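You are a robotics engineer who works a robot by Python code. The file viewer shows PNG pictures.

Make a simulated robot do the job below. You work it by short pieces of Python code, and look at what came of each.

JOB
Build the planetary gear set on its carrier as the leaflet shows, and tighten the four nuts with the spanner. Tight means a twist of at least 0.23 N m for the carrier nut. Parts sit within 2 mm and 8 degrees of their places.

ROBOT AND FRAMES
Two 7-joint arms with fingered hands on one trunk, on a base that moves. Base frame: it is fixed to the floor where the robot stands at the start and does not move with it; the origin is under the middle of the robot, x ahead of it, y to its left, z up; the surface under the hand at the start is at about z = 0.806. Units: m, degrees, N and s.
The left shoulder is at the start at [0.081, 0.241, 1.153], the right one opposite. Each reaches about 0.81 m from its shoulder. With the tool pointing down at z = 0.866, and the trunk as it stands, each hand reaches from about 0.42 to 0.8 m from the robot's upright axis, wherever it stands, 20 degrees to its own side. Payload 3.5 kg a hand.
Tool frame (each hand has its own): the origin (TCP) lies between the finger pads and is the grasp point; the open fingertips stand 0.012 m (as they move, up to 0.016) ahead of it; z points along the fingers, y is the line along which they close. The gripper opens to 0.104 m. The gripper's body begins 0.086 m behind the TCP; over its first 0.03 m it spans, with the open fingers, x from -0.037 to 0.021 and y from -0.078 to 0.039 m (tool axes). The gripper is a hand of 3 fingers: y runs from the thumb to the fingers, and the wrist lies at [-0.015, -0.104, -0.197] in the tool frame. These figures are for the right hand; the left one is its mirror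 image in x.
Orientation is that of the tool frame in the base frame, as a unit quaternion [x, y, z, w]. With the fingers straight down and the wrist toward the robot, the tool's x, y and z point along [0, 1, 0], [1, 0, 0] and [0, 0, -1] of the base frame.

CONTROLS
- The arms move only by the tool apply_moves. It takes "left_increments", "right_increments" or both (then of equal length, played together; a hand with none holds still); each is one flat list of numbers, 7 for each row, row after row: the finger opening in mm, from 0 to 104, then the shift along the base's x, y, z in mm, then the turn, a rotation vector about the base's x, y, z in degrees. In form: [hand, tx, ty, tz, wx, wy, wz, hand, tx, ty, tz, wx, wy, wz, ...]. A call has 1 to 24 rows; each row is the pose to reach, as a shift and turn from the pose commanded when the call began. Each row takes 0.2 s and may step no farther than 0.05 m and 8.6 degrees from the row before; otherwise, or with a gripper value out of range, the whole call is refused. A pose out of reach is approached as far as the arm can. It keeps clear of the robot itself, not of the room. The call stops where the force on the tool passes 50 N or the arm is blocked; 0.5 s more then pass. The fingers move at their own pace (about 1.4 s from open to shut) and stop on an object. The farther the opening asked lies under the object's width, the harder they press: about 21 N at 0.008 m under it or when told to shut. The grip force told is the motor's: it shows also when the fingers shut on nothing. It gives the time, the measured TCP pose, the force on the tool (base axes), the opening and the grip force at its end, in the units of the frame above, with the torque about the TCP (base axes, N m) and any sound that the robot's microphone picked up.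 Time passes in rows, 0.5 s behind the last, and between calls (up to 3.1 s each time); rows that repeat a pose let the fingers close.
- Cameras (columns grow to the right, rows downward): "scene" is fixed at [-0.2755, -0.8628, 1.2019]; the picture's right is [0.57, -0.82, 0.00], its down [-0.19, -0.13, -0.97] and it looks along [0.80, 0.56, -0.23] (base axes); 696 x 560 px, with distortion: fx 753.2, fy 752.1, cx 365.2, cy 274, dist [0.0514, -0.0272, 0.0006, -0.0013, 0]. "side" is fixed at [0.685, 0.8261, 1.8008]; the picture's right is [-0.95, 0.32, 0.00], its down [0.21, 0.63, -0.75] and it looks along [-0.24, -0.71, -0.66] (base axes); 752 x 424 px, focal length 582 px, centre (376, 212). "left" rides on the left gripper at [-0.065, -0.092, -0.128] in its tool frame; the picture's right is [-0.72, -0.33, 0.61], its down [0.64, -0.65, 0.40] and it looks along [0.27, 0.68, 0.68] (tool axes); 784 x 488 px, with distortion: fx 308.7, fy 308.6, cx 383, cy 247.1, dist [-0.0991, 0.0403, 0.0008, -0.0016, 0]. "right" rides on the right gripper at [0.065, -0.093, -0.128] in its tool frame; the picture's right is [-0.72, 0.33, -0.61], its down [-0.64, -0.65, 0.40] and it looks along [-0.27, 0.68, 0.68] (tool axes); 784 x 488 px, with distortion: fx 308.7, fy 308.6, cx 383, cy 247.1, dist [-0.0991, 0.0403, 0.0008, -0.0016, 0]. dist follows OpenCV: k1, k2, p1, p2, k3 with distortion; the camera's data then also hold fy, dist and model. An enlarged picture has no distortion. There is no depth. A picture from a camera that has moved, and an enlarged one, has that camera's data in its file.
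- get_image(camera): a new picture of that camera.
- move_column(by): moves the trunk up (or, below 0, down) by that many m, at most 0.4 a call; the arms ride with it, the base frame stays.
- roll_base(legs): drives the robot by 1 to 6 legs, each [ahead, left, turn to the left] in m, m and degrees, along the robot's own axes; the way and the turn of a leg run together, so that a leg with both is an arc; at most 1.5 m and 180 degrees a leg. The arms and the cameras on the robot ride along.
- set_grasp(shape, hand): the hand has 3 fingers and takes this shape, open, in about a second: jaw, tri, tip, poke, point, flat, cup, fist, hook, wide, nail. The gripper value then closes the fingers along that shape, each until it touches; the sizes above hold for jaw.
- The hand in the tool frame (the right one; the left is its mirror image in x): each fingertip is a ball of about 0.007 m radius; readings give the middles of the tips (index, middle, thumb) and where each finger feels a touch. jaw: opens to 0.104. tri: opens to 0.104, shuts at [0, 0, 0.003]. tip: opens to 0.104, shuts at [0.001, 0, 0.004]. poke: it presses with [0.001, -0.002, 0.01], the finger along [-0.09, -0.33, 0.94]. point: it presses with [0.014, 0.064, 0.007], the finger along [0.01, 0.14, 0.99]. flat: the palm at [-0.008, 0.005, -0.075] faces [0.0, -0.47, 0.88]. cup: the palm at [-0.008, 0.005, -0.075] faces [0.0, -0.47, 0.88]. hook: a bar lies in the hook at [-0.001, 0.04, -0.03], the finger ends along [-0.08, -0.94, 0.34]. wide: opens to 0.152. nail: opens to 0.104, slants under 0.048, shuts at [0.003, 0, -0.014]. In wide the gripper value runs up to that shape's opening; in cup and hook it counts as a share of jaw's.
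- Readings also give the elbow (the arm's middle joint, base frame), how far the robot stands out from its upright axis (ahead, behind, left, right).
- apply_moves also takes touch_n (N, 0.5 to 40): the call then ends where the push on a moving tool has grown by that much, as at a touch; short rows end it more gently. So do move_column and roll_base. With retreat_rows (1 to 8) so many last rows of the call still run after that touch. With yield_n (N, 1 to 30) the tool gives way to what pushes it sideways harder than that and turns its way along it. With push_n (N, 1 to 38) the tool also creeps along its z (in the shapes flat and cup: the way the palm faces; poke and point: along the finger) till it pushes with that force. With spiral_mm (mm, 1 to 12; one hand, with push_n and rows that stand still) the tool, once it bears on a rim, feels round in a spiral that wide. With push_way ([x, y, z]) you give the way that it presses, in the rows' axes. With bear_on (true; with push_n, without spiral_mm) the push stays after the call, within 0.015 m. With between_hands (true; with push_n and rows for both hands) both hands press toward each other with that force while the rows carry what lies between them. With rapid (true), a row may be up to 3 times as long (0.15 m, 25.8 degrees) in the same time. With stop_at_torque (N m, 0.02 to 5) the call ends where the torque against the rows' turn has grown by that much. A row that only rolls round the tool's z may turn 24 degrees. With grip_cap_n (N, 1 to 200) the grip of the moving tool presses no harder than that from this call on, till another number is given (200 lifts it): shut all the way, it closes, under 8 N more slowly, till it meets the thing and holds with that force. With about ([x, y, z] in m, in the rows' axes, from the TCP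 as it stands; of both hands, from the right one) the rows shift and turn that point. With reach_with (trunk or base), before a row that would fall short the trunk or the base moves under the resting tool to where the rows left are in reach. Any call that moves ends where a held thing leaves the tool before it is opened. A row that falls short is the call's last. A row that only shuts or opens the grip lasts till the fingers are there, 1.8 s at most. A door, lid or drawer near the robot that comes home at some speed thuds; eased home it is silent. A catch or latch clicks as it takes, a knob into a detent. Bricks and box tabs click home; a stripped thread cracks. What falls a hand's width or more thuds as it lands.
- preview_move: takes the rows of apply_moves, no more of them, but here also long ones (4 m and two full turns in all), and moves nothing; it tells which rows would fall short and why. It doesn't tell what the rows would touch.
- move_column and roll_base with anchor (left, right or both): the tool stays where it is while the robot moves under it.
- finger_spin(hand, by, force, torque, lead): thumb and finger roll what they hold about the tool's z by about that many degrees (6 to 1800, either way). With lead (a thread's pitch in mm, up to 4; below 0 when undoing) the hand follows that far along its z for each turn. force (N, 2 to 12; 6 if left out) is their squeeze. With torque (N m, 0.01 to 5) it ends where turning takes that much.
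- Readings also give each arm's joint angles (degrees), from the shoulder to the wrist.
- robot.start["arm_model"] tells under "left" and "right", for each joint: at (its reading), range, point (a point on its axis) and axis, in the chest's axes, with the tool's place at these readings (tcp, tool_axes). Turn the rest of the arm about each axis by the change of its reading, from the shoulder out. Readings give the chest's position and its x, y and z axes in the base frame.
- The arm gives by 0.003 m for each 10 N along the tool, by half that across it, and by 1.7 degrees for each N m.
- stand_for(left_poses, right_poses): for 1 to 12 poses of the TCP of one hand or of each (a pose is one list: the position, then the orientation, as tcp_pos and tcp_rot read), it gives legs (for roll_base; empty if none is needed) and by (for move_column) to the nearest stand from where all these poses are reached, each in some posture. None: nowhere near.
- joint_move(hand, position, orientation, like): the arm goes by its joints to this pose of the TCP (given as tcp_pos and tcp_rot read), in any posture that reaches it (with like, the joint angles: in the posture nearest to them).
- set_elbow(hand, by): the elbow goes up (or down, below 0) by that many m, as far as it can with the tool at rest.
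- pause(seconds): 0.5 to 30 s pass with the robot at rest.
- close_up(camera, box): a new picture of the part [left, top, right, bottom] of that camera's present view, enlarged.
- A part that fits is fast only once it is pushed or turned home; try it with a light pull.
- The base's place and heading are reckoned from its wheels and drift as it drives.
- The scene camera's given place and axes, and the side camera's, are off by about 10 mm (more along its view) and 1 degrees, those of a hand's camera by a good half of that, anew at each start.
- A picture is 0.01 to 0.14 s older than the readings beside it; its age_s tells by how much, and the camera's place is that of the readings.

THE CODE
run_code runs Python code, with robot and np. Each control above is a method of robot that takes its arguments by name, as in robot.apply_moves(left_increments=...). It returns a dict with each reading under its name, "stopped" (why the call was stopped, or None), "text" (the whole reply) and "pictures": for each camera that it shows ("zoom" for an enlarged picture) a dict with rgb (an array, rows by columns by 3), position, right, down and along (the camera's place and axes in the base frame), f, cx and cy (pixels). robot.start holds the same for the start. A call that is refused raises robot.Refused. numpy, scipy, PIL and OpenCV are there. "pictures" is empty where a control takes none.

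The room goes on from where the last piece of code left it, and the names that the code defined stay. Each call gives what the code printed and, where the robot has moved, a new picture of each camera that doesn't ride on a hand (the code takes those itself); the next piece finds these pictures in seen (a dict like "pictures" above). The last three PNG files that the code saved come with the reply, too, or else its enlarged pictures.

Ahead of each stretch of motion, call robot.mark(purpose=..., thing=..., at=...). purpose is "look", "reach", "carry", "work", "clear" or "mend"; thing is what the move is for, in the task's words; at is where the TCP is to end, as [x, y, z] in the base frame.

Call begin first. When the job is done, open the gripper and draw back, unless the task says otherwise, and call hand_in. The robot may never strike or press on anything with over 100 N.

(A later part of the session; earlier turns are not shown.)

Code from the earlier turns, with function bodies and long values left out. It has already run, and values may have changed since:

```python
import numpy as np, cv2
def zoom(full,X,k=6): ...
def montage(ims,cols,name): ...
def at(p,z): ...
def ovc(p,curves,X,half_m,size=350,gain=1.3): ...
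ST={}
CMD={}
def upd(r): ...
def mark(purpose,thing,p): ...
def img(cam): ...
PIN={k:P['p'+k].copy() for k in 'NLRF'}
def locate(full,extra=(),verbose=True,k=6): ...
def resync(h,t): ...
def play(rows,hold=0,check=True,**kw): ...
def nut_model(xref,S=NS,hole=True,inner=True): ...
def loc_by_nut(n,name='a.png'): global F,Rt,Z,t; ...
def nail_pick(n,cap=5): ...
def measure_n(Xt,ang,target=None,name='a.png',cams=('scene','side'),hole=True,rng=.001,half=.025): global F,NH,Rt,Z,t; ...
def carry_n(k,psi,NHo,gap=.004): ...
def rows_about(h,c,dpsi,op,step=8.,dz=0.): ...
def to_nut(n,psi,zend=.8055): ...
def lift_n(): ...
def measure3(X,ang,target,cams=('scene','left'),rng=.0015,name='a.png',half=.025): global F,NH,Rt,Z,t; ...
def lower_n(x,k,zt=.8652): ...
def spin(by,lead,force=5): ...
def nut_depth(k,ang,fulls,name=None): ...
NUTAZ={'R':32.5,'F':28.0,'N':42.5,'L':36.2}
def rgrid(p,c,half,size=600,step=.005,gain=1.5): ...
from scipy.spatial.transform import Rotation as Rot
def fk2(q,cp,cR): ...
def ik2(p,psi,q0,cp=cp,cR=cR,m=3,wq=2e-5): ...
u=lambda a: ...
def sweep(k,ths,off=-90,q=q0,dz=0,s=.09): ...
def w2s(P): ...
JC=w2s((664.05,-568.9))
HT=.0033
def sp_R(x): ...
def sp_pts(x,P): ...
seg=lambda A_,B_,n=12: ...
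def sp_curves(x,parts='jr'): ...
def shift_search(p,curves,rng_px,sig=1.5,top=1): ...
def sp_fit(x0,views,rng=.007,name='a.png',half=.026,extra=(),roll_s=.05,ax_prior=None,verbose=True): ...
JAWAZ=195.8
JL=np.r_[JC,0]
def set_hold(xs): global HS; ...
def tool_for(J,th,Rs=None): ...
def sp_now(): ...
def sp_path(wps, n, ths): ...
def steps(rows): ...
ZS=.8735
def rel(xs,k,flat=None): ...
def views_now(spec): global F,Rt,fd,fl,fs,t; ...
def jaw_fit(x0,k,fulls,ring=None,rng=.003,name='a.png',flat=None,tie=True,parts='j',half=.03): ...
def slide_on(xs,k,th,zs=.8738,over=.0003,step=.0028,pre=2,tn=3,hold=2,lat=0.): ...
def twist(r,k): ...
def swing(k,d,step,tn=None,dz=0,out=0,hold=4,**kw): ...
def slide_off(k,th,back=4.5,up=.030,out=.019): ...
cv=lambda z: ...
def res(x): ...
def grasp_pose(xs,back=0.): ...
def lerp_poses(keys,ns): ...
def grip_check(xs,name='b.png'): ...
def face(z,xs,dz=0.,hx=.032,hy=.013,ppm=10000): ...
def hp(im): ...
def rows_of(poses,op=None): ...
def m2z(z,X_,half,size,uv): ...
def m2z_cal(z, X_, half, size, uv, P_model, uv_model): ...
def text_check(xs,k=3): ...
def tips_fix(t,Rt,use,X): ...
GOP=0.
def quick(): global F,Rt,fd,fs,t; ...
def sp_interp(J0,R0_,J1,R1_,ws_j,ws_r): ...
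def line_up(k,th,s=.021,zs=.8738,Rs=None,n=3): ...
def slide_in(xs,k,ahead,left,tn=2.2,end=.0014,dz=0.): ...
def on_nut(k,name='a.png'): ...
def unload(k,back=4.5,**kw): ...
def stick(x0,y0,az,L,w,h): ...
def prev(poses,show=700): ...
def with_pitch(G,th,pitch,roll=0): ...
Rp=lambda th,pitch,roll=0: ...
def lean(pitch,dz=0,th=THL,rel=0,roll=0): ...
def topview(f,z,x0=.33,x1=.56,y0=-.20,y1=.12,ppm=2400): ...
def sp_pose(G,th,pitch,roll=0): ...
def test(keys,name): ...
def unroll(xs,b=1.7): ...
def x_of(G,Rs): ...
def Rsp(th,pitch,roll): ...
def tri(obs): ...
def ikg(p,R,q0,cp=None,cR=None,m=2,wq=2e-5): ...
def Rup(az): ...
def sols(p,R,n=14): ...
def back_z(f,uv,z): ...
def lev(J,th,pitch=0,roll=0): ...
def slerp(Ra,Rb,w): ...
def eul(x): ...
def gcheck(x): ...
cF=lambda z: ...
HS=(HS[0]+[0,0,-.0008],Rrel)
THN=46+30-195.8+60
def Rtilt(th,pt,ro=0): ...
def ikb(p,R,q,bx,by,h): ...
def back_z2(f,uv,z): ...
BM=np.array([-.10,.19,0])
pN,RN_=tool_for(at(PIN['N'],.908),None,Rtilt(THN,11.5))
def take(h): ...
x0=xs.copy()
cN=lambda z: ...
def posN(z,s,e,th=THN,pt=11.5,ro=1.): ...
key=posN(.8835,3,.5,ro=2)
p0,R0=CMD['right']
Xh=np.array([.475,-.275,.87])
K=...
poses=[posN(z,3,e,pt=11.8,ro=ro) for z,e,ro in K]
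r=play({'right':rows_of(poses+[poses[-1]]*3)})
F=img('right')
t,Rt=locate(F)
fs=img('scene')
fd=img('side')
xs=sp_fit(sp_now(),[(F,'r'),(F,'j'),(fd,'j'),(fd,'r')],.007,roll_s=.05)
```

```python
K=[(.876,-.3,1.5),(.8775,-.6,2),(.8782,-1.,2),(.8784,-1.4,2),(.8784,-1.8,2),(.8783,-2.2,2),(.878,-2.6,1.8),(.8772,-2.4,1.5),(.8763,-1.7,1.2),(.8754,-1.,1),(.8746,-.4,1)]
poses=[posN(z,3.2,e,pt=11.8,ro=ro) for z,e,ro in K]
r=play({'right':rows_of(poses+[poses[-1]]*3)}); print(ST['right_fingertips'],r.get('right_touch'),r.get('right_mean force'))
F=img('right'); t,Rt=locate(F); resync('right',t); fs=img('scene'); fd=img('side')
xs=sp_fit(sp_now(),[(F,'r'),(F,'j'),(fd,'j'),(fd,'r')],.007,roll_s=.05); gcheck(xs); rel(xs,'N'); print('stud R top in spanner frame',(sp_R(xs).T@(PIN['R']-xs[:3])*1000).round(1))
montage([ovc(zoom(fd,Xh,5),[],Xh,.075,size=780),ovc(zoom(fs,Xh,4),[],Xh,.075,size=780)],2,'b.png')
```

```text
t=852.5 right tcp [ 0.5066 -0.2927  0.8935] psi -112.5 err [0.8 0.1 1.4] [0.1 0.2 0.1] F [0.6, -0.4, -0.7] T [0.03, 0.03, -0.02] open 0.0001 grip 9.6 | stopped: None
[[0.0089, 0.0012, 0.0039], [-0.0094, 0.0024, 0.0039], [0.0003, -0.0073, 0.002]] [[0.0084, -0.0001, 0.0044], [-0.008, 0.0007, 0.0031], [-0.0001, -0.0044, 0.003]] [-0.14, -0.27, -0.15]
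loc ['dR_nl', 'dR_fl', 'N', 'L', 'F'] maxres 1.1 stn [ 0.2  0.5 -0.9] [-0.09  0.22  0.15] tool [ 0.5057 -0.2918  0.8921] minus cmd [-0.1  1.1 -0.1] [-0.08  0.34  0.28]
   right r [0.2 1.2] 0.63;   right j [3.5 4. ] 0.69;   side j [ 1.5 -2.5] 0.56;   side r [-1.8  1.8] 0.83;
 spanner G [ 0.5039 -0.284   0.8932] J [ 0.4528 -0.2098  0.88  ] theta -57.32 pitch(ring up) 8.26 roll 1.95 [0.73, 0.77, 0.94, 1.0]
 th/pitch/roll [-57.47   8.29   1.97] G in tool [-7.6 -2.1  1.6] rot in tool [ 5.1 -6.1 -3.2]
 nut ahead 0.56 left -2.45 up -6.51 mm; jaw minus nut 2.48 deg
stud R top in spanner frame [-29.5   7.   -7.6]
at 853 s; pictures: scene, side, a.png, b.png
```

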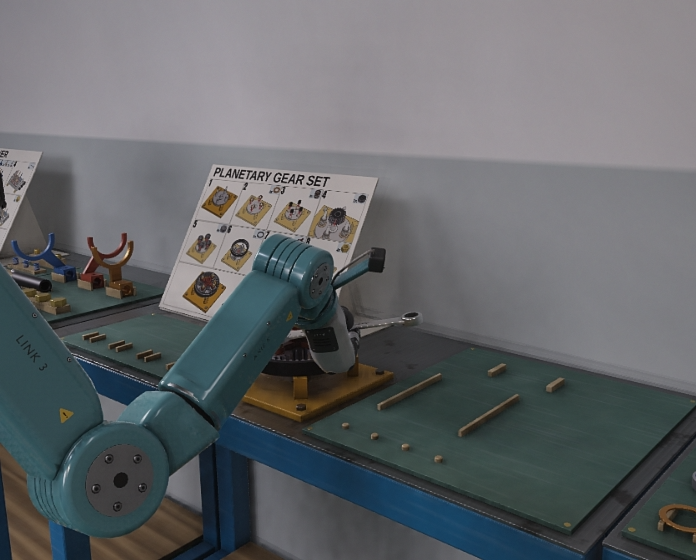

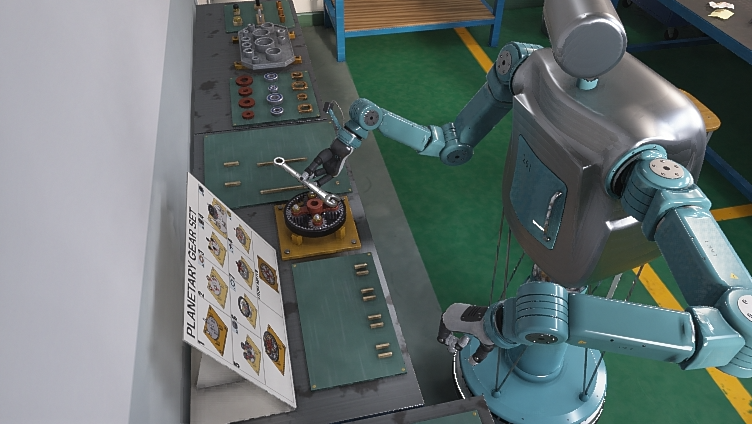

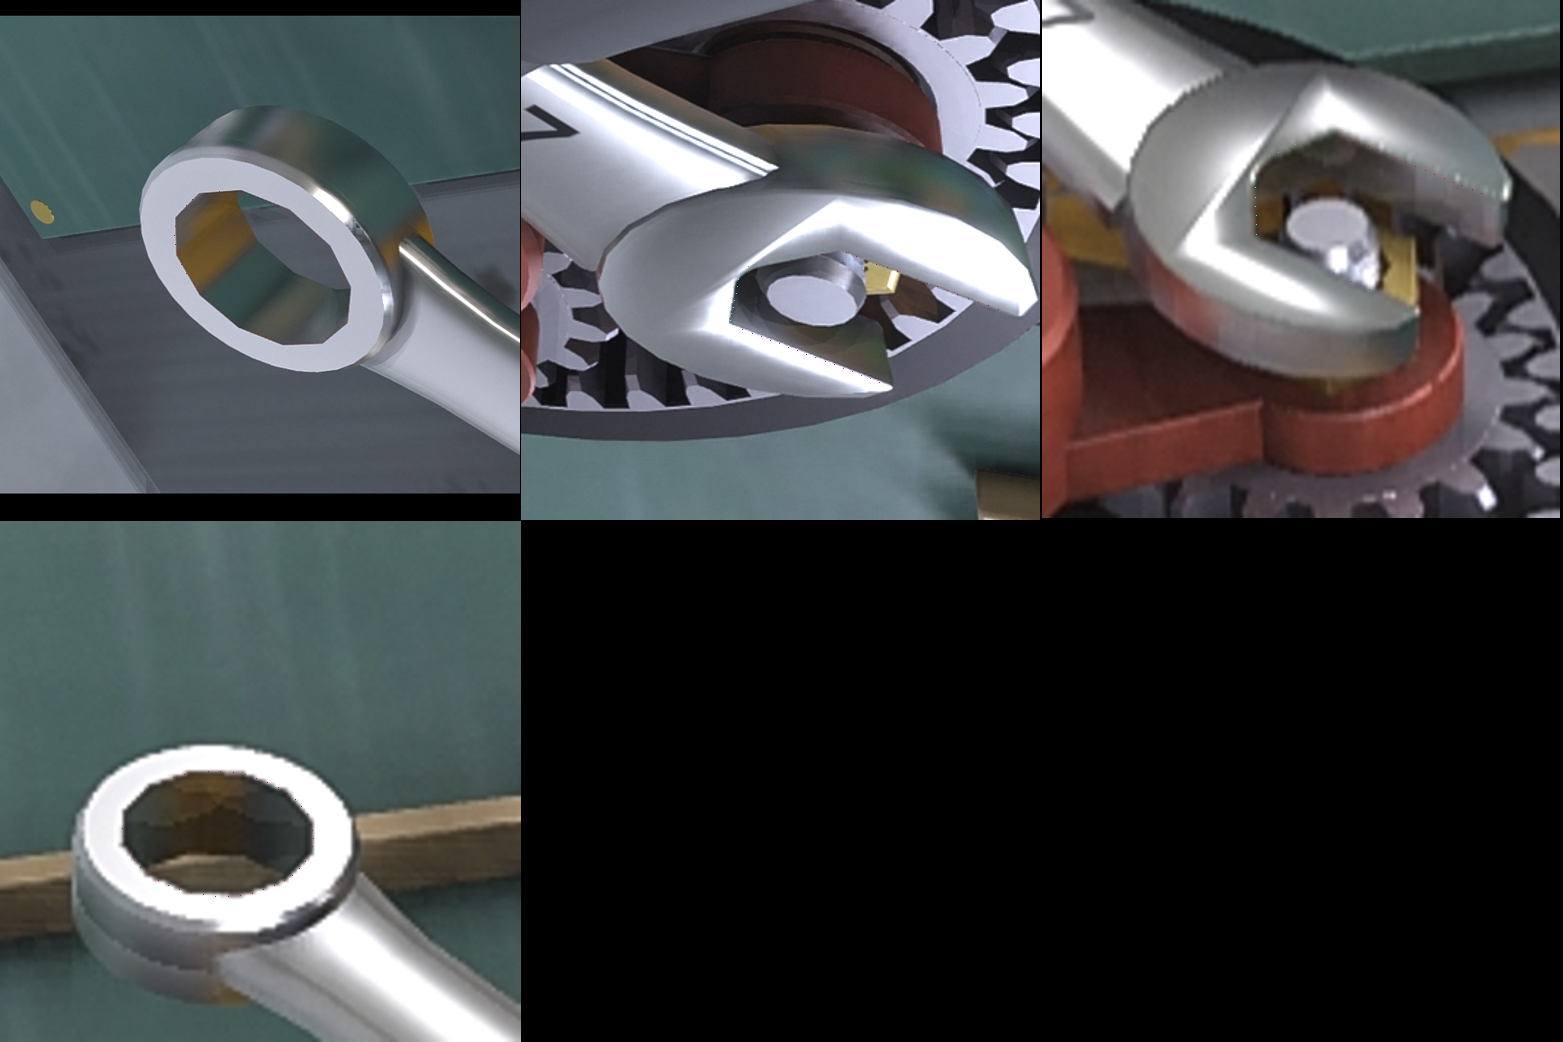

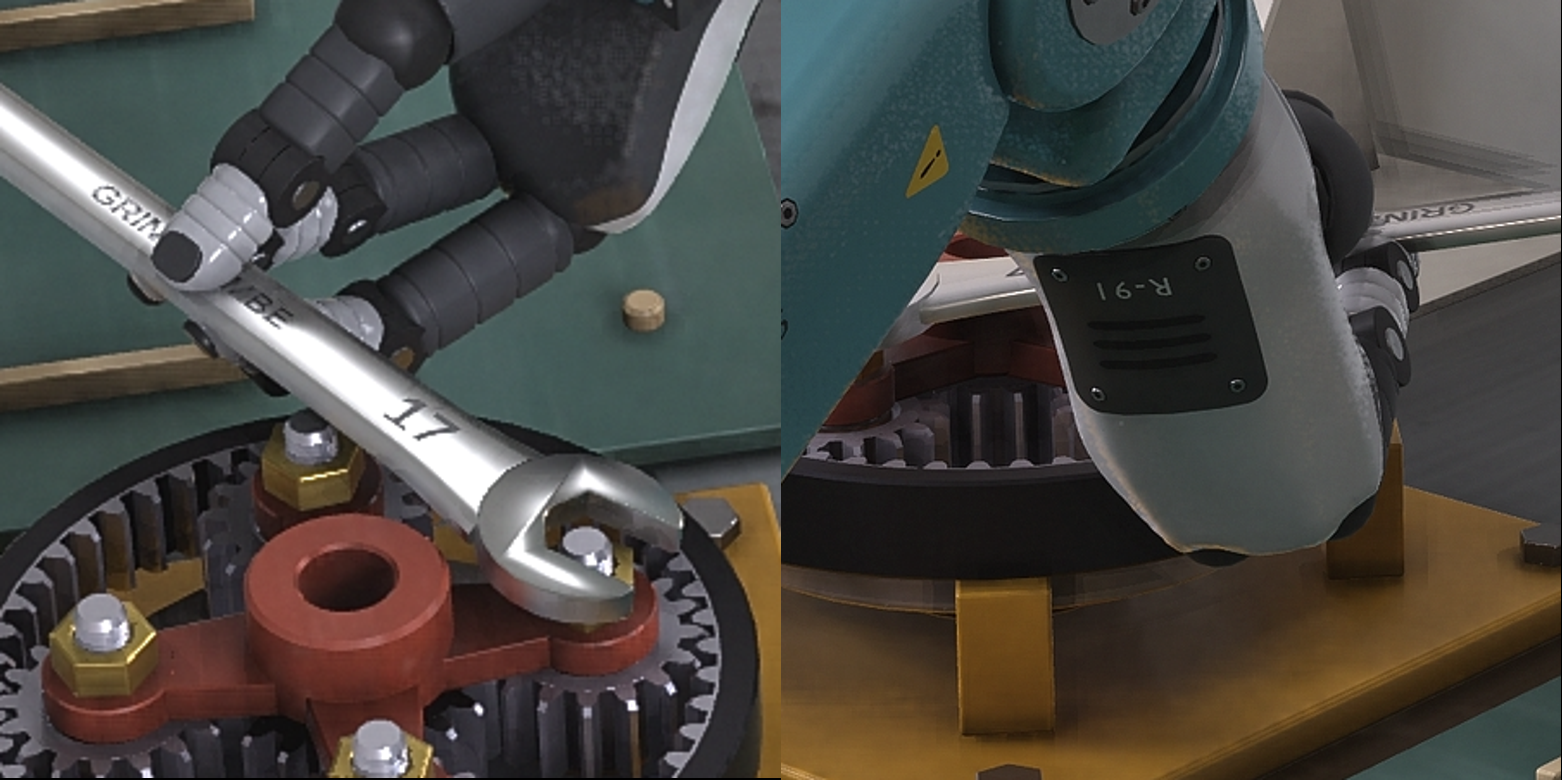

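```python
import inspect
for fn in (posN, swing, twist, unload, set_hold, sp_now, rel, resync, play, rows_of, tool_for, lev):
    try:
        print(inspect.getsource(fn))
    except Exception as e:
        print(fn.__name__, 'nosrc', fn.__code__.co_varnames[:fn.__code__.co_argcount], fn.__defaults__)
F=img('right'); t,Rt=locate(F); resync('right',t); fs=img('scene'); fd=img('side')
xs=sp_fit(sp_now(),[(F,'r'),(F,'j'),(fd,'j'),(fd,'r')],.007,roll_s=.05); gcheck(xs); rel(xs,'N')
from PIL import Image
Image.fromarray(F['rgb']).save('r.png')
```

```text
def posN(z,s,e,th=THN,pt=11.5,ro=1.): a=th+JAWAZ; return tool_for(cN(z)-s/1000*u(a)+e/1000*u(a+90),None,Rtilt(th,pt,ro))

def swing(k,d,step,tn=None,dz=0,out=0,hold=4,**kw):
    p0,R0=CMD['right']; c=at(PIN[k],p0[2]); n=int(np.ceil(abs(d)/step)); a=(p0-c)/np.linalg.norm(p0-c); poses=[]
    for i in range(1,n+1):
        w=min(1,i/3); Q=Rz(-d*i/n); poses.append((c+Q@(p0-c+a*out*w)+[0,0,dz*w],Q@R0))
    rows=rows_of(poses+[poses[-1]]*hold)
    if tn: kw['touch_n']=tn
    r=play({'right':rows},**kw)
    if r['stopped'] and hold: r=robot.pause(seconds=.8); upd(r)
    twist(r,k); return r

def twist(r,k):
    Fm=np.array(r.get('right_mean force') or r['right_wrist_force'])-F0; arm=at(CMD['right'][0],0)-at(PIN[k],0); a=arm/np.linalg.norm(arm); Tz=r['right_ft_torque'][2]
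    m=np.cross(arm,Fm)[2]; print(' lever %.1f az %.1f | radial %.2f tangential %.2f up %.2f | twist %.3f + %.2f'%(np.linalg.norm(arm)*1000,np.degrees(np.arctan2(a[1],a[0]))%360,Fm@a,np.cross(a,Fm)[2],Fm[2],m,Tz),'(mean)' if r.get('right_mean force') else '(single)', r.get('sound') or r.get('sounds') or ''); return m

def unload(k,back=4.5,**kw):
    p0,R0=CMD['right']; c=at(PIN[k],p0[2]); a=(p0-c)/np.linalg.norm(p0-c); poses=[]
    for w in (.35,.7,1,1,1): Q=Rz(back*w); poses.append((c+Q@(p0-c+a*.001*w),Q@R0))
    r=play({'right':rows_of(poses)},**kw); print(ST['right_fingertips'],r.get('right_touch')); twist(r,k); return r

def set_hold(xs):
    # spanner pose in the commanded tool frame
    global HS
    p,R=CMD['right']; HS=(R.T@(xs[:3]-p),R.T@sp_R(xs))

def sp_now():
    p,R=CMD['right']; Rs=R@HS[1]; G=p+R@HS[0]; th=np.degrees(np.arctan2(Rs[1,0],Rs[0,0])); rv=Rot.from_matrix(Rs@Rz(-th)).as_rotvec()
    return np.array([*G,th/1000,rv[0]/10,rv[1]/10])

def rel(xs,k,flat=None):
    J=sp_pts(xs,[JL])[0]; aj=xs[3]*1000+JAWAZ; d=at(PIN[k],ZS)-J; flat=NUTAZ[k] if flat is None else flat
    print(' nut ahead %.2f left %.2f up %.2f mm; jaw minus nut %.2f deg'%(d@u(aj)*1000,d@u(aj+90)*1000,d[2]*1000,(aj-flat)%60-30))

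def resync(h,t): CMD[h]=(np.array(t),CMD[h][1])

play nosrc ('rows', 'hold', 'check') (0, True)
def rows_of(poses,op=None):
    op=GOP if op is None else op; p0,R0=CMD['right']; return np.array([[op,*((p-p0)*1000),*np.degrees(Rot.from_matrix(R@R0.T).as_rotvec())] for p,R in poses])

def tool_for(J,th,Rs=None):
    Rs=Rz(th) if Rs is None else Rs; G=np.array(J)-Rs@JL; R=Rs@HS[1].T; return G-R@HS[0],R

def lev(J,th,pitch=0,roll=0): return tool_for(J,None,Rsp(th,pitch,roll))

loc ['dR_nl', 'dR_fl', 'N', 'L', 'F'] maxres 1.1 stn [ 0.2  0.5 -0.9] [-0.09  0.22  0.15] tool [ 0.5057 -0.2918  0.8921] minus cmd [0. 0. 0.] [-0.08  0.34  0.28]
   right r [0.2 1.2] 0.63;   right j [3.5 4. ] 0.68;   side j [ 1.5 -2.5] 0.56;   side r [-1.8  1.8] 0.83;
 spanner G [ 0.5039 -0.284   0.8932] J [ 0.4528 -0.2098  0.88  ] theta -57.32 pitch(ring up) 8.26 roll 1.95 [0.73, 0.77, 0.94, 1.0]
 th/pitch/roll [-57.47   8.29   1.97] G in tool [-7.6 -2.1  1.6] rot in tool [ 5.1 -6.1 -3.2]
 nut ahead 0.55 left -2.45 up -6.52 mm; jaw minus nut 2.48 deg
at 853 s; pictures: a.png, r.png
```

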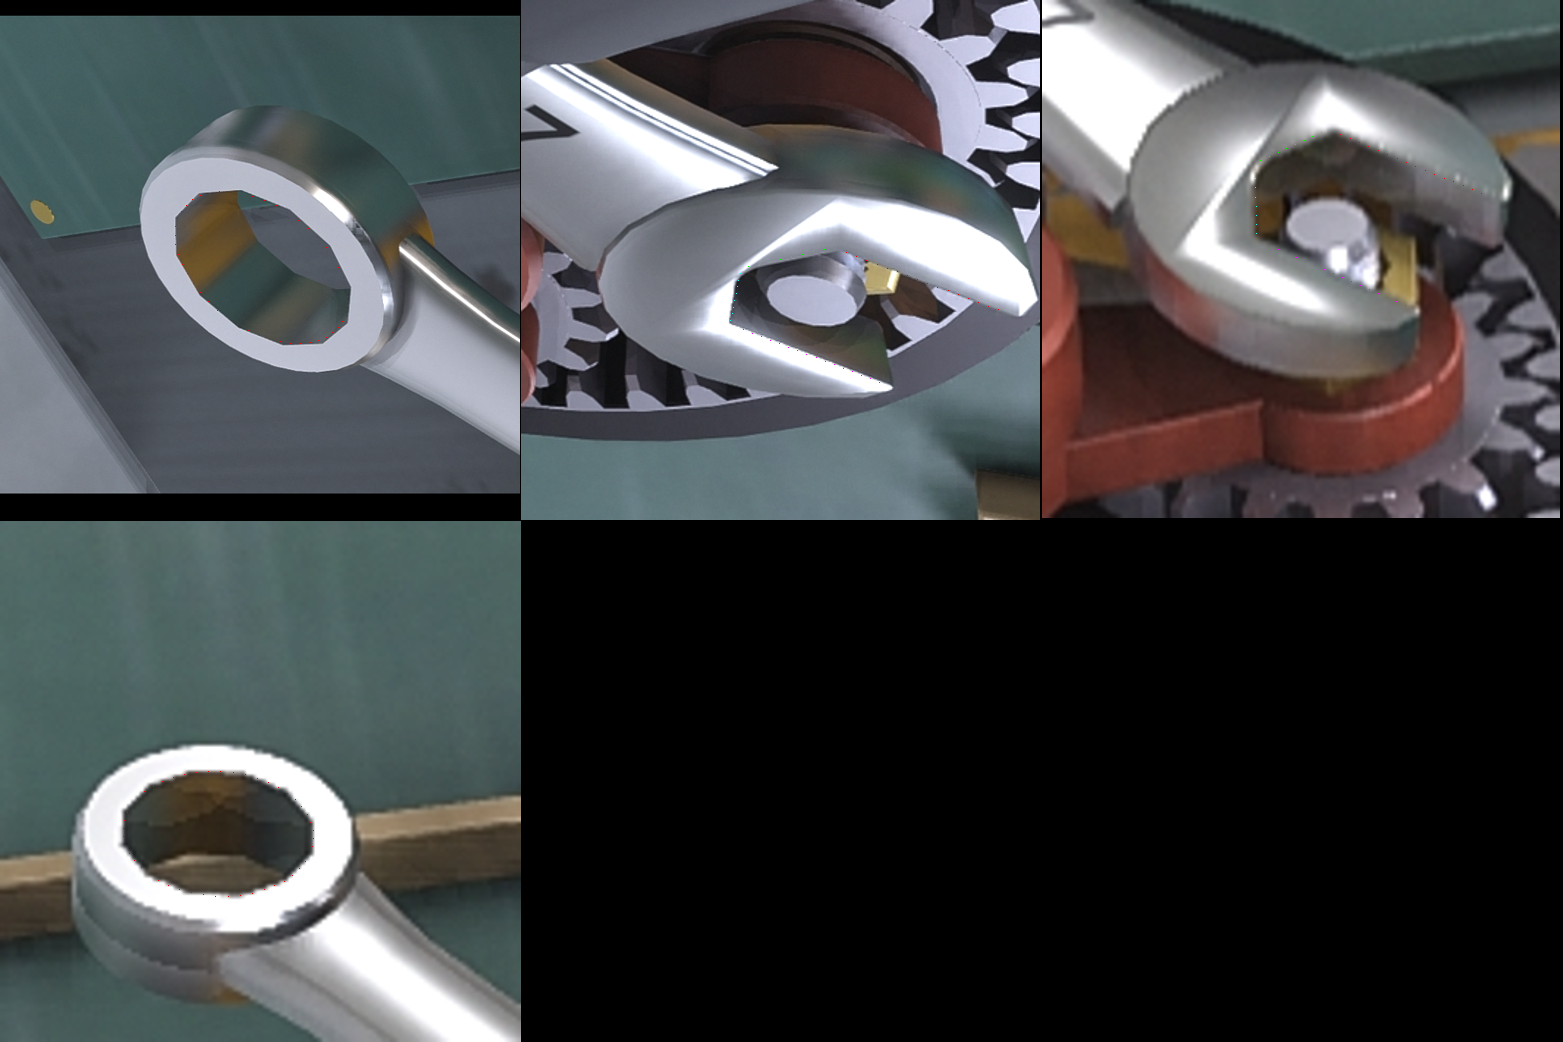

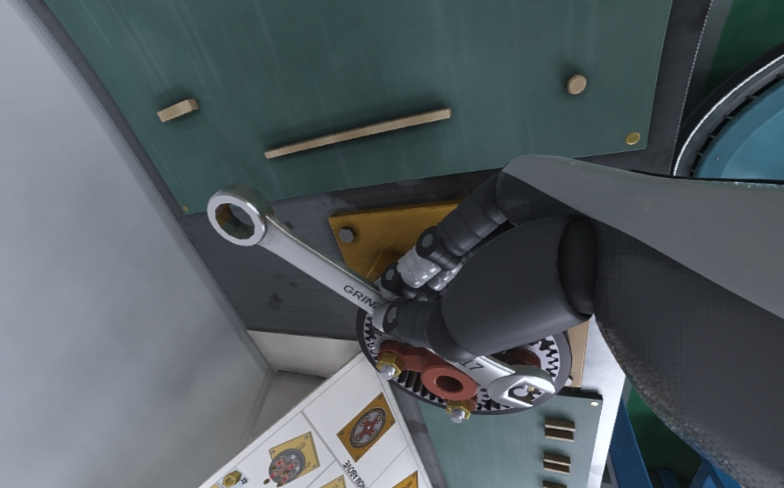

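```python
xu=sp_now(); Ju=sp_pts(xu,[JL])[0]; print('undeflected J',Ju, eul(xu)); rel(xu,'N')
Ja=sp_pts(xs,[JL])[0]; aj=THN+JAWAZ; d=(Ja-Ju)*1000; print('defl fwd,left,up',d@u(aj),d@u(aj+90),d[2])
print(THN,NUTAZ,ZS,JL,GOP)
for s,e,z in [(3.5,0,0.8785),(3.5,-2,0.8785),(2.5,0,0.8745)]:
    p,R=posN(z,s,e); print(s,e,z,(p-CMD['right'][0])*1000,np.degrees(Rot.from_matrix(R@CMD['right'][1].T).as_rotvec()))
```

```text
undeflected J [ 0.4571 -0.2081  0.8746] (np.float64(-60.6232419177668), np.float64(11.056778372572259), np.float64(4.267904075745385))
 nut ahead 2.54 left 1.78 up -1.07 mm; jaw minus nut -0.41 deg
defl fwd,left,up 1.89436789506773 4.190057248846378 5.447273528664587
-59.80000000000001 {'R': np.float64(31.81687368957673), 'F': np.float64(40.840453076308975), 'N': 46.0, 'L': np.float64(36.06675578584607)} 0.8735 [-0.091  -0.0032  0.    ] 0.0
3.5 0 0.8785 [ 0.0755 -1.6478  3.4642] [0.2083 0.2159 0.0026]
3.5 -2 0.8785 [ 1.4648 -0.2091  3.4642] [0.2083 0.2159 0.0026]
2.5 0 0.8745 [-0.6438 -0.9532 -0.5358] [0.2083 0.2159 0.0026]
at 853 s; pictures: none, as the robot has not moved
```

```python
mark('mend','spanner jaw onto the near nut',posN(.8785,3.9,-2.3)[0])
pl=[(.8753,3.5,-1.8),(.8760,4.2,-1.8),(.8765,4.2,-1.8),(.8769,4.2,-1.8),(.8772,4.15,-1.85),(.8775,4.1,-1.9),(.8778,4.05,-2.0),(.8780,4.0,-2.1),(.8782,3.95,-2.25),(.8783,3.9,-2.45)]
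poses=[posN(*a) for a in pl]; poses+= [poses[-1]]*3
r=play({'right':rows_of(poses)}); twist(r,'N')
F=img('right'); t,Rt=locate(F); resync('right',t); fd=img('side')
xu=sp_now(); rel(xu,'N')
xs=sp_fit(sp_now(),[(F,'r'),(F,'j'),(fd,'j'),(fd,'r')],.007,roll_s=.05); gcheck(xs); rel(xs,'N')
```

```text
t=855.2 right tcp [ 0.5091 -0.2936  0.8958] psi -115.0 err [ 1.3 -1.7  0.4] [-0.3  0.5  0.2] F [-0.3, 0.0, -0.2] T [-0.01, 0.02, 0.0] open 0.0001 grip 9.7 | stopped: None
 lever 100.0 az 302.5 | radial 0.22 tangential 0.17 up 0.92 | twist 0.017 + 0.00 (mean) 
loc ['dR_fl', 'N', 'L', 'F'] maxres 0.3 stn [-1.4 -1.3 -2.4] [-0.04  0.17  0.02] tool [ 0.5077 -0.2925  0.8941] minus cmd [-0.  -0.6 -1.2] [-0.44  0.4   0.15]
 nut ahead 4.40 left 2.65 up -3.57 mm; jaw minus nut -0.39 deg
   right r [-0.5  2.5] 0.58;   right j [4.7 1.3] 0.69;   side j [ 1.7 -2.3] 0.54;   side r [-2.2  1.5] 0.84;
 spanner G [ 0.5056 -0.2849  0.895 ] J [ 0.4536 -0.2115  0.8804] theta -56.51 pitch(ring up) 9.05 roll 2.79 [0.65, 0.67, 0.79, 0.69]
 th/pitch/roll [-56.74   9.08   2.82] G in tool [-7.6 -1.7  1.2] rot in tool [ 6.4 -6.9 -4. ]
 nut ahead 2.32 left -3.26 up -6.92 mm; jaw minus nut 3.29 deg
at 855 s; pictures: scene, side, a.png
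```

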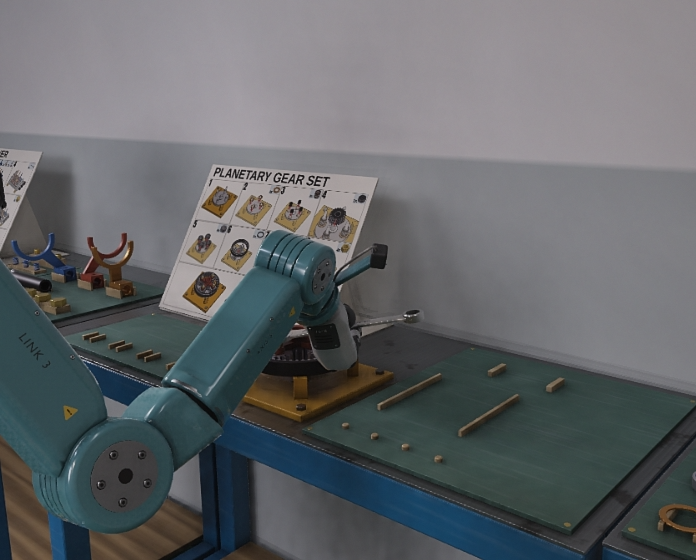

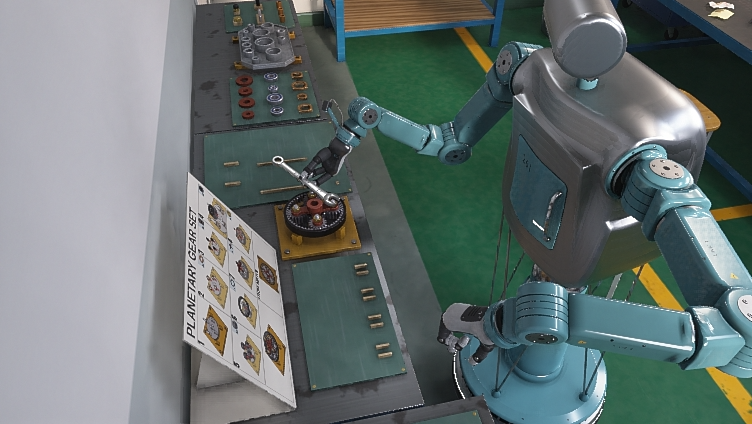

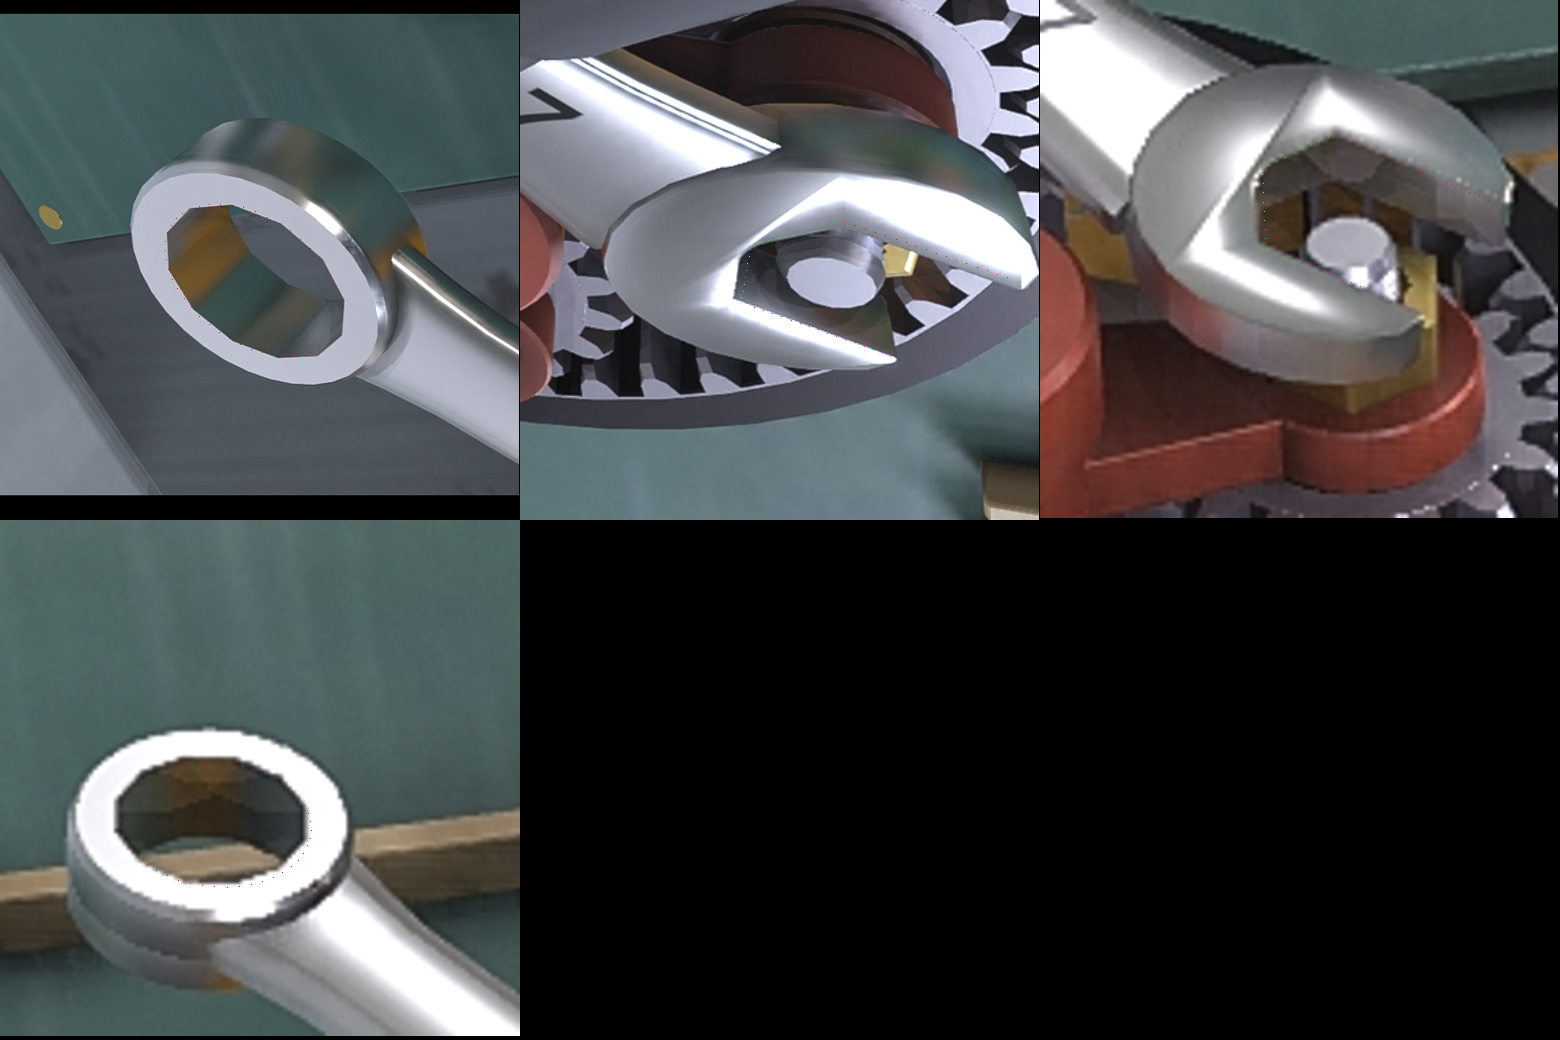

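```python
HS_old=HS; set_hold(xs)
th0=-56.6
pl=[(.8820,2.5,3.2,th0,9.5,.2),(.8832,2.8,2.6,-57.3,10,-.6),(.8840,3.1,1.5,-58.4,10.6,-1.8),(.8843,3.4,.4,-59.4,11.2,-3.),(.8843,3.5,0,-59.8,11.5,-3.5)]
poses=[posN(*a) for a in pl]
print([( (p-CMD['right'][0])*1000).round(1) for p,R in poses]); print(np.degrees(Rot.from_matrix(poses[-1][1]@CMD['right'][1].T).as_rotvec()))
prev(poses)
mark('mend','spanner jaw onto the near nut',poses[-1][0])
r=play({'right':rows_of(poses+[poses[-1]]*2)}); twist(r,'N')
F=img('right'); t,Rt=locate(F); resync('right',t); fd=img('side')
xu=sp_now(); rel(xu,'N')
xs=sp_fit(sp_now(),[(F,'r'),(F,'j'),(fd,'j'),(fd,'r')],.007,roll_s=.05); gcheck(xs); rel(xs,'N')
```

```text
[array([ 0. , -0.2,  1.6]), array([-0.4, -0.4,  4. ]), array([-1.2, -0.5,  6.3]), array([-1.7, -0.5,  8.1]), array([-2. , -0.5,  8.8])]
[-4.0809  1.0194 -3.5973]
every row is in reach
right fingertips at the last pose, as now bent (base frame): [[0.513, -0.301, 0.903], [0.506, -0.286, 0.898], [0.509, -0.293, 0.91]]
t=856.9 right tcp [ 0.5065 -0.2929  0.9048] psi -114.4 err [0.7 0.1 1.9] [-0.1  0.3 -0.1] F [-0.4, -0.2, -1.2] T [0.01, 0.01, 0.02] open 0.0001 grip 10.2 | stopped: None
 lever 99.9 az 301.2 | radial -0.32 tangential -0.27 up 0.69 | twist -0.027 + 0.02 (mean) 
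loc ['dR_nl', 'dR_fl', 'N', 'L', 'F'] maxres 1.1 stn [-0.5 -0.  -0.5] [-0.06  0.24  0.08] tool [ 0.5063 -0.2933  0.9036] minus cmd [ 0.6 -0.3  0.7] [-0.28  0.53  0.02]
 nut ahead 4.09 left 0.15 up -11.49 mm; jaw minus nut 0.03 deg
   right r [-0.8  1.7] 0.73;   right j [ 0.5 -3.7] 0.69;   side j [0.3 0.7] 0.55;   side r [-0.5 -0.2] 0.86;
 spanner G [ 0.5047 -0.2859  0.903 ] J [ 0.4562 -0.2117  0.8819] theta -58.97 pitch(ring up) 13.29 roll -0.53 [0.76, 0.77, 0.83, 1.0]
 th/pitch/roll [-58.91  13.41  -0.55] G in tool [-7.5 -0.8  1.3] rot in tool [ 6.4 -7.6 -5.7]
 nut ahead 4.45 left -1.46 up -8.43 mm; jaw minus nut 0.83 deg
at 857 s; pictures: scene, side, a.png
```

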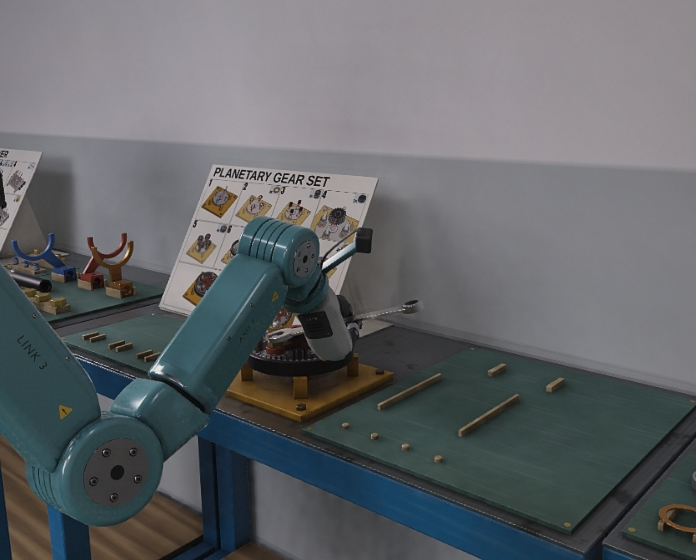

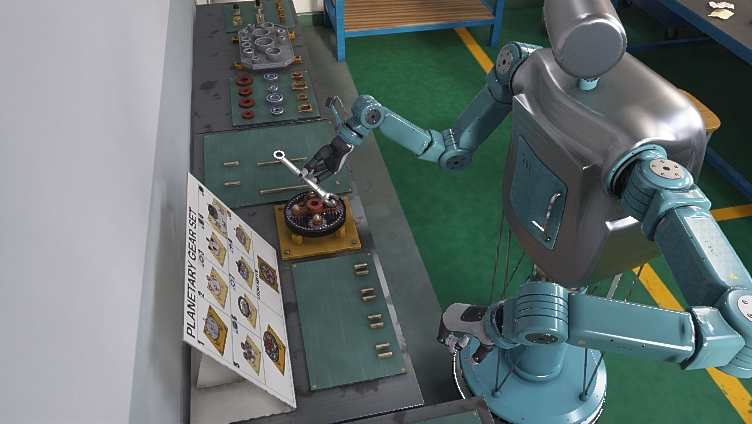

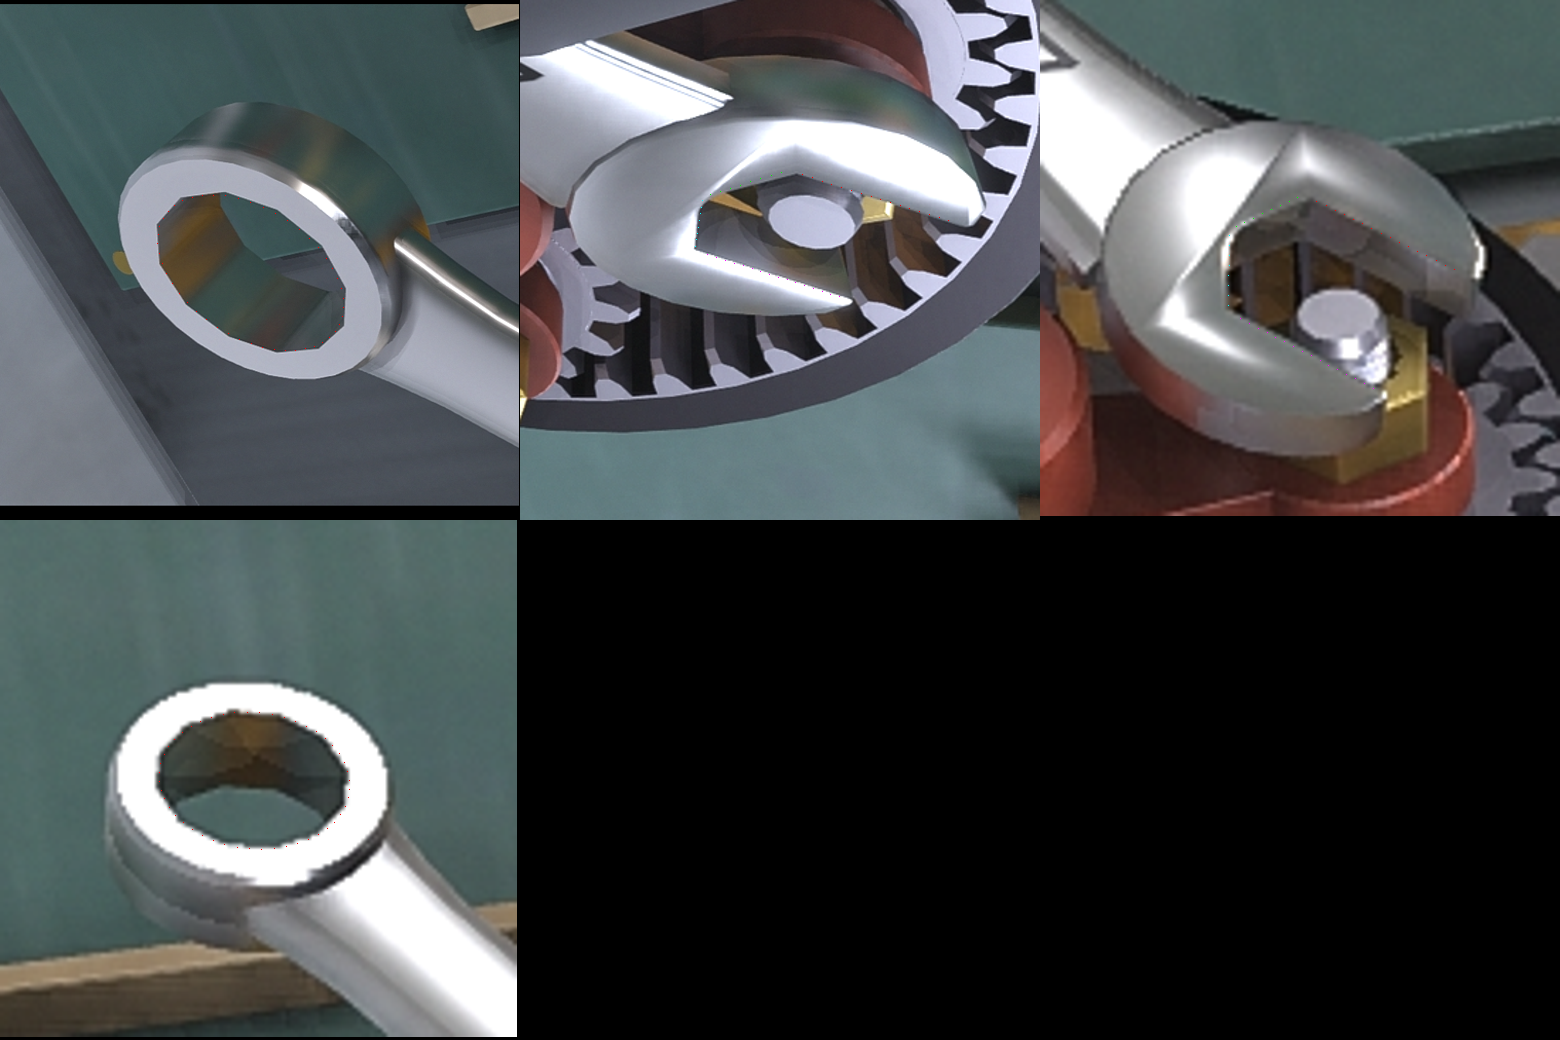

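```python
fs=img('scene')
def hexc(k,az,z0=.8683,z1=.8764):
    c=np.array(PIN[k][:2]); P=[at(c+.0098*u(az+30+60*i)[:2],0) for i in range(7)]
    out=[]
    for z in (z0,z1): out.append(np.concatenate([np.linspace(P[i]+[0,0,z],P[i+1]+[0,0,z],12) for i in range(6)]))
    return out
xs2=sp_fit(xs,[(F,'r'),(F,'j'),(fd,'j'),(fd,'r'),(fs,'j'),(fs,'r')],.004,roll_s=.05,extra=hexc('N',46.)); gcheck(xs2); rel(xs2,'N'); print(HT,JC)
```

```text
right r [0.2 0. ] 0.77;   right j [ 0.  -0.2] 0.75;   side j [0. 0.] 0.54;   side r [0. 0.] 0.86;   scene j [-0.7  0. ] 0.74;   scene r [0. 0.] 0.75;
 spanner G [ 0.5047 -0.2858  0.9032] J [ 0.4562 -0.2116  0.8821] theta -58.89 pitch(ring up) 13.22 roll 0.02 [0.8, 0.46, 0.73, 1.0, 0.54, 0.98]
 th/pitch/roll [-58.89  13.34   0.02] G in tool [-7.5 -0.9  1.2] rot in tool [ 7.  -7.7 -5.6]
 nut ahead 4.34 left -1.49 up -8.64 mm; jaw minus nut 0.91 deg
0.0033 [-0.091  -0.0032]
at 857 s; pictures: a.png
```

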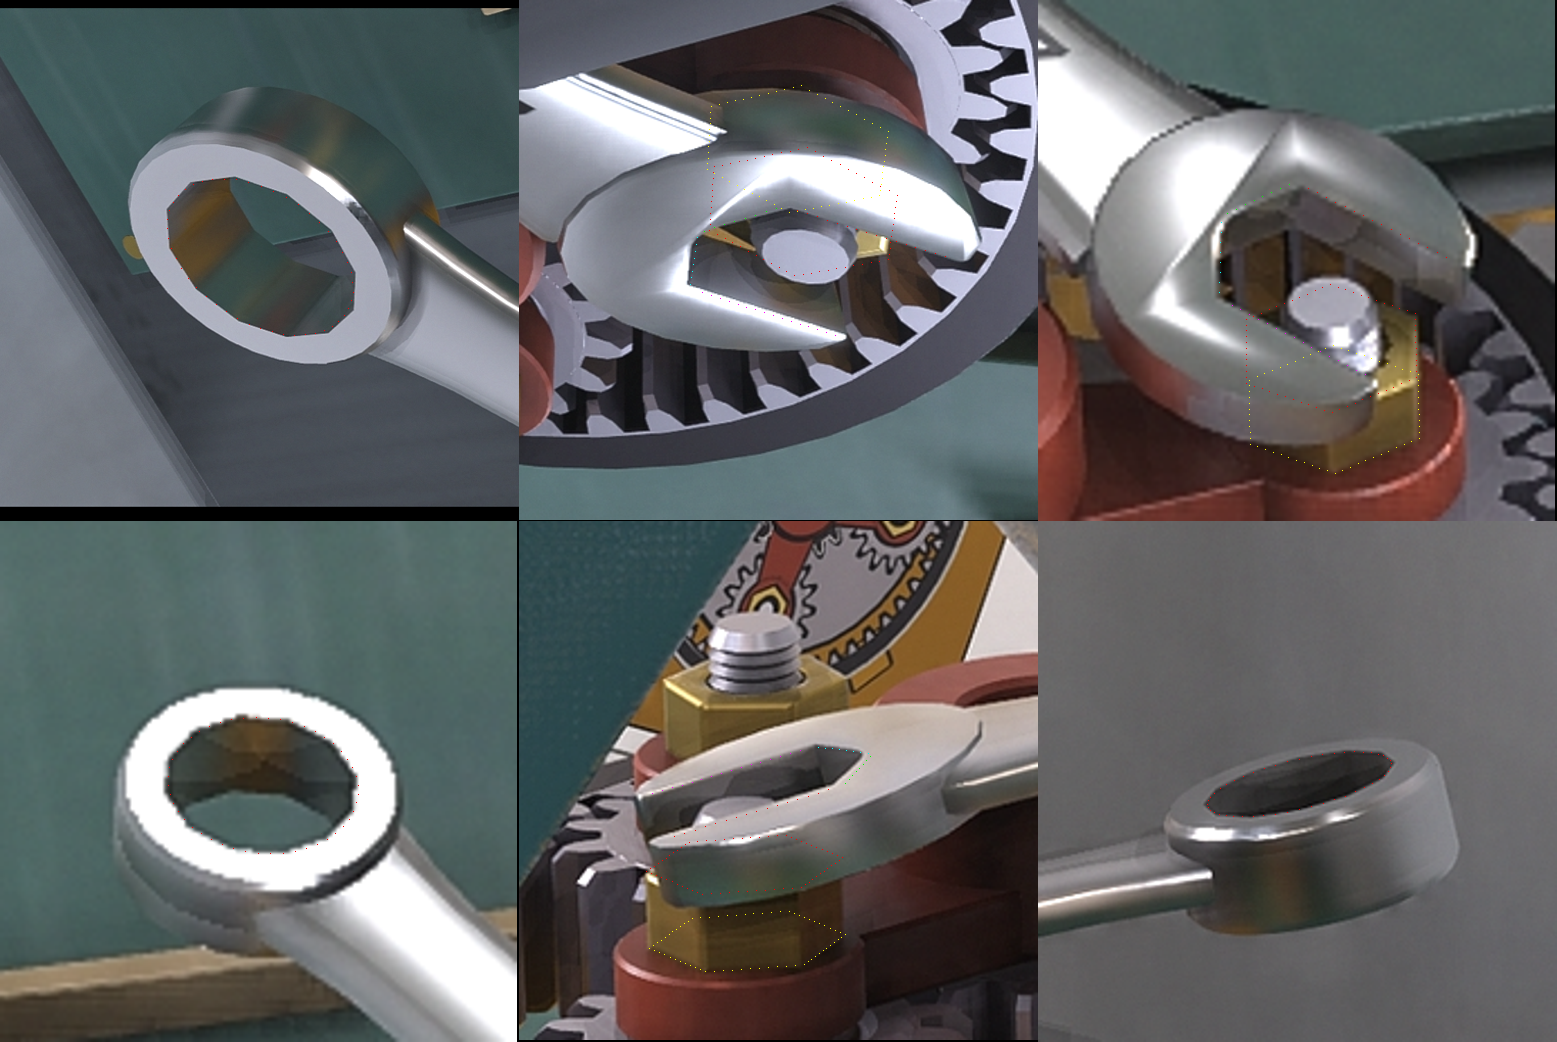

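```python
xs=xs2; set_hold(xs)
pl=[(.8824,4.1,.9,-59.2,12.8,-3.6),(.8825,3.9,.2,-59.5,12.8,-3.6),(.8825,3.7,-.5,-59.8,12.8,-3.6),(.8824,3.6,-1.0,-59.8,12.8,-3.6),(.8820,3.6,-1.3,-59.8,12.8,-3.6),
    (.8814,3.6,-1.3,-59.8,12.8,-3.6),(.8808,3.6,-1.2,-59.8,12.8,-3.6),(.8802,3.6,-1.0,-59.8,12.8,-3.6),(.8796,3.6,-.8,-59.8,12.8,-3.6),(.8790,3.6,-.6,-59.8,12.8,-3.6),(.8784,3.6,-.4,-59.8,12.8,-3.6)]
poses=[posN(*a) for a in pl]
mark('mend','spanner jaw onto the near nut',poses[-1][0])
r=play({'right':rows_of(poses+[poses[-1]]*3)}); twist(r,'N')
F=img('right'); t,Rt=locate(F); resync('right',t); fd=img('side'); fs=img('scene')
xu=sp_now(); rel(xu,'N')
xs=sp_fit(sp_now(),[(F,'r'),(F,'j'),(fd,'j'),(fd,'r'),(fs,'j'),(fs,'r')],.006,roll_s=.05,extra=hexc('N',46.)); gcheck(xs); rel(xs,'N')
```

```text
t=859.7 right tcp [ 0.5054 -0.2932  0.9007] psi -115.9 err [-0.4 -0.9  0.9] [-0.1  0.5  0. ] F [0.5, 0.4, -0.5] T [-0.02, 0.02, -0.02] open 0.0001 grip 9.8 | stopped: None
 lever 99.3 az 301.4 | radial -0.41 tangential -0.37 up 0.67 | twist -0.037 + -0.02 (mean) 
loc ['dR_nl', 'dR_fl', 'N', 'L', 'F'] maxres 1.4 stn [-0.2 -2.2 -0.4] [-0.12  0.24  0.04] tool [ 0.5048 -0.2927  0.8997] minus cmd [-0.9 -0.4 -0.1] [-0.26  0.55  0.09]
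 nut ahead 3.19 left -0.54 up -4.80 mm; jaw minus nut -0.00 deg
   right r [-0.5  1. ] 0.59;   right j [-0.8 -3. ] 0.59;   side j [-0.2  1. ] 0.54;   side r [ 0.3 -0.7] 0.86;   scene j [0.2 2.2] 0.47;   scene r [-0.8 -1.2] 0.69;
 spanner G [ 0.5033 -0.285   0.8988] J [ 0.4568 -0.2103  0.8754] theta -59.91 pitch(ring up) 14.69 roll 2.12 [0.84, 0.62, 0.77, 1.0, 0.69, 0.98]
 th/pitch/roll [-60.2   14.86   2.19] G in tool [-7.7 -0.5  1.4] rot in tool [ 9.2 -7.1 -7. ]
 nut ahead 3.91 left 0.00 up -1.87 mm; jaw minus nut -0.11 deg
at 860 s; pictures: scene, side, a.png
```

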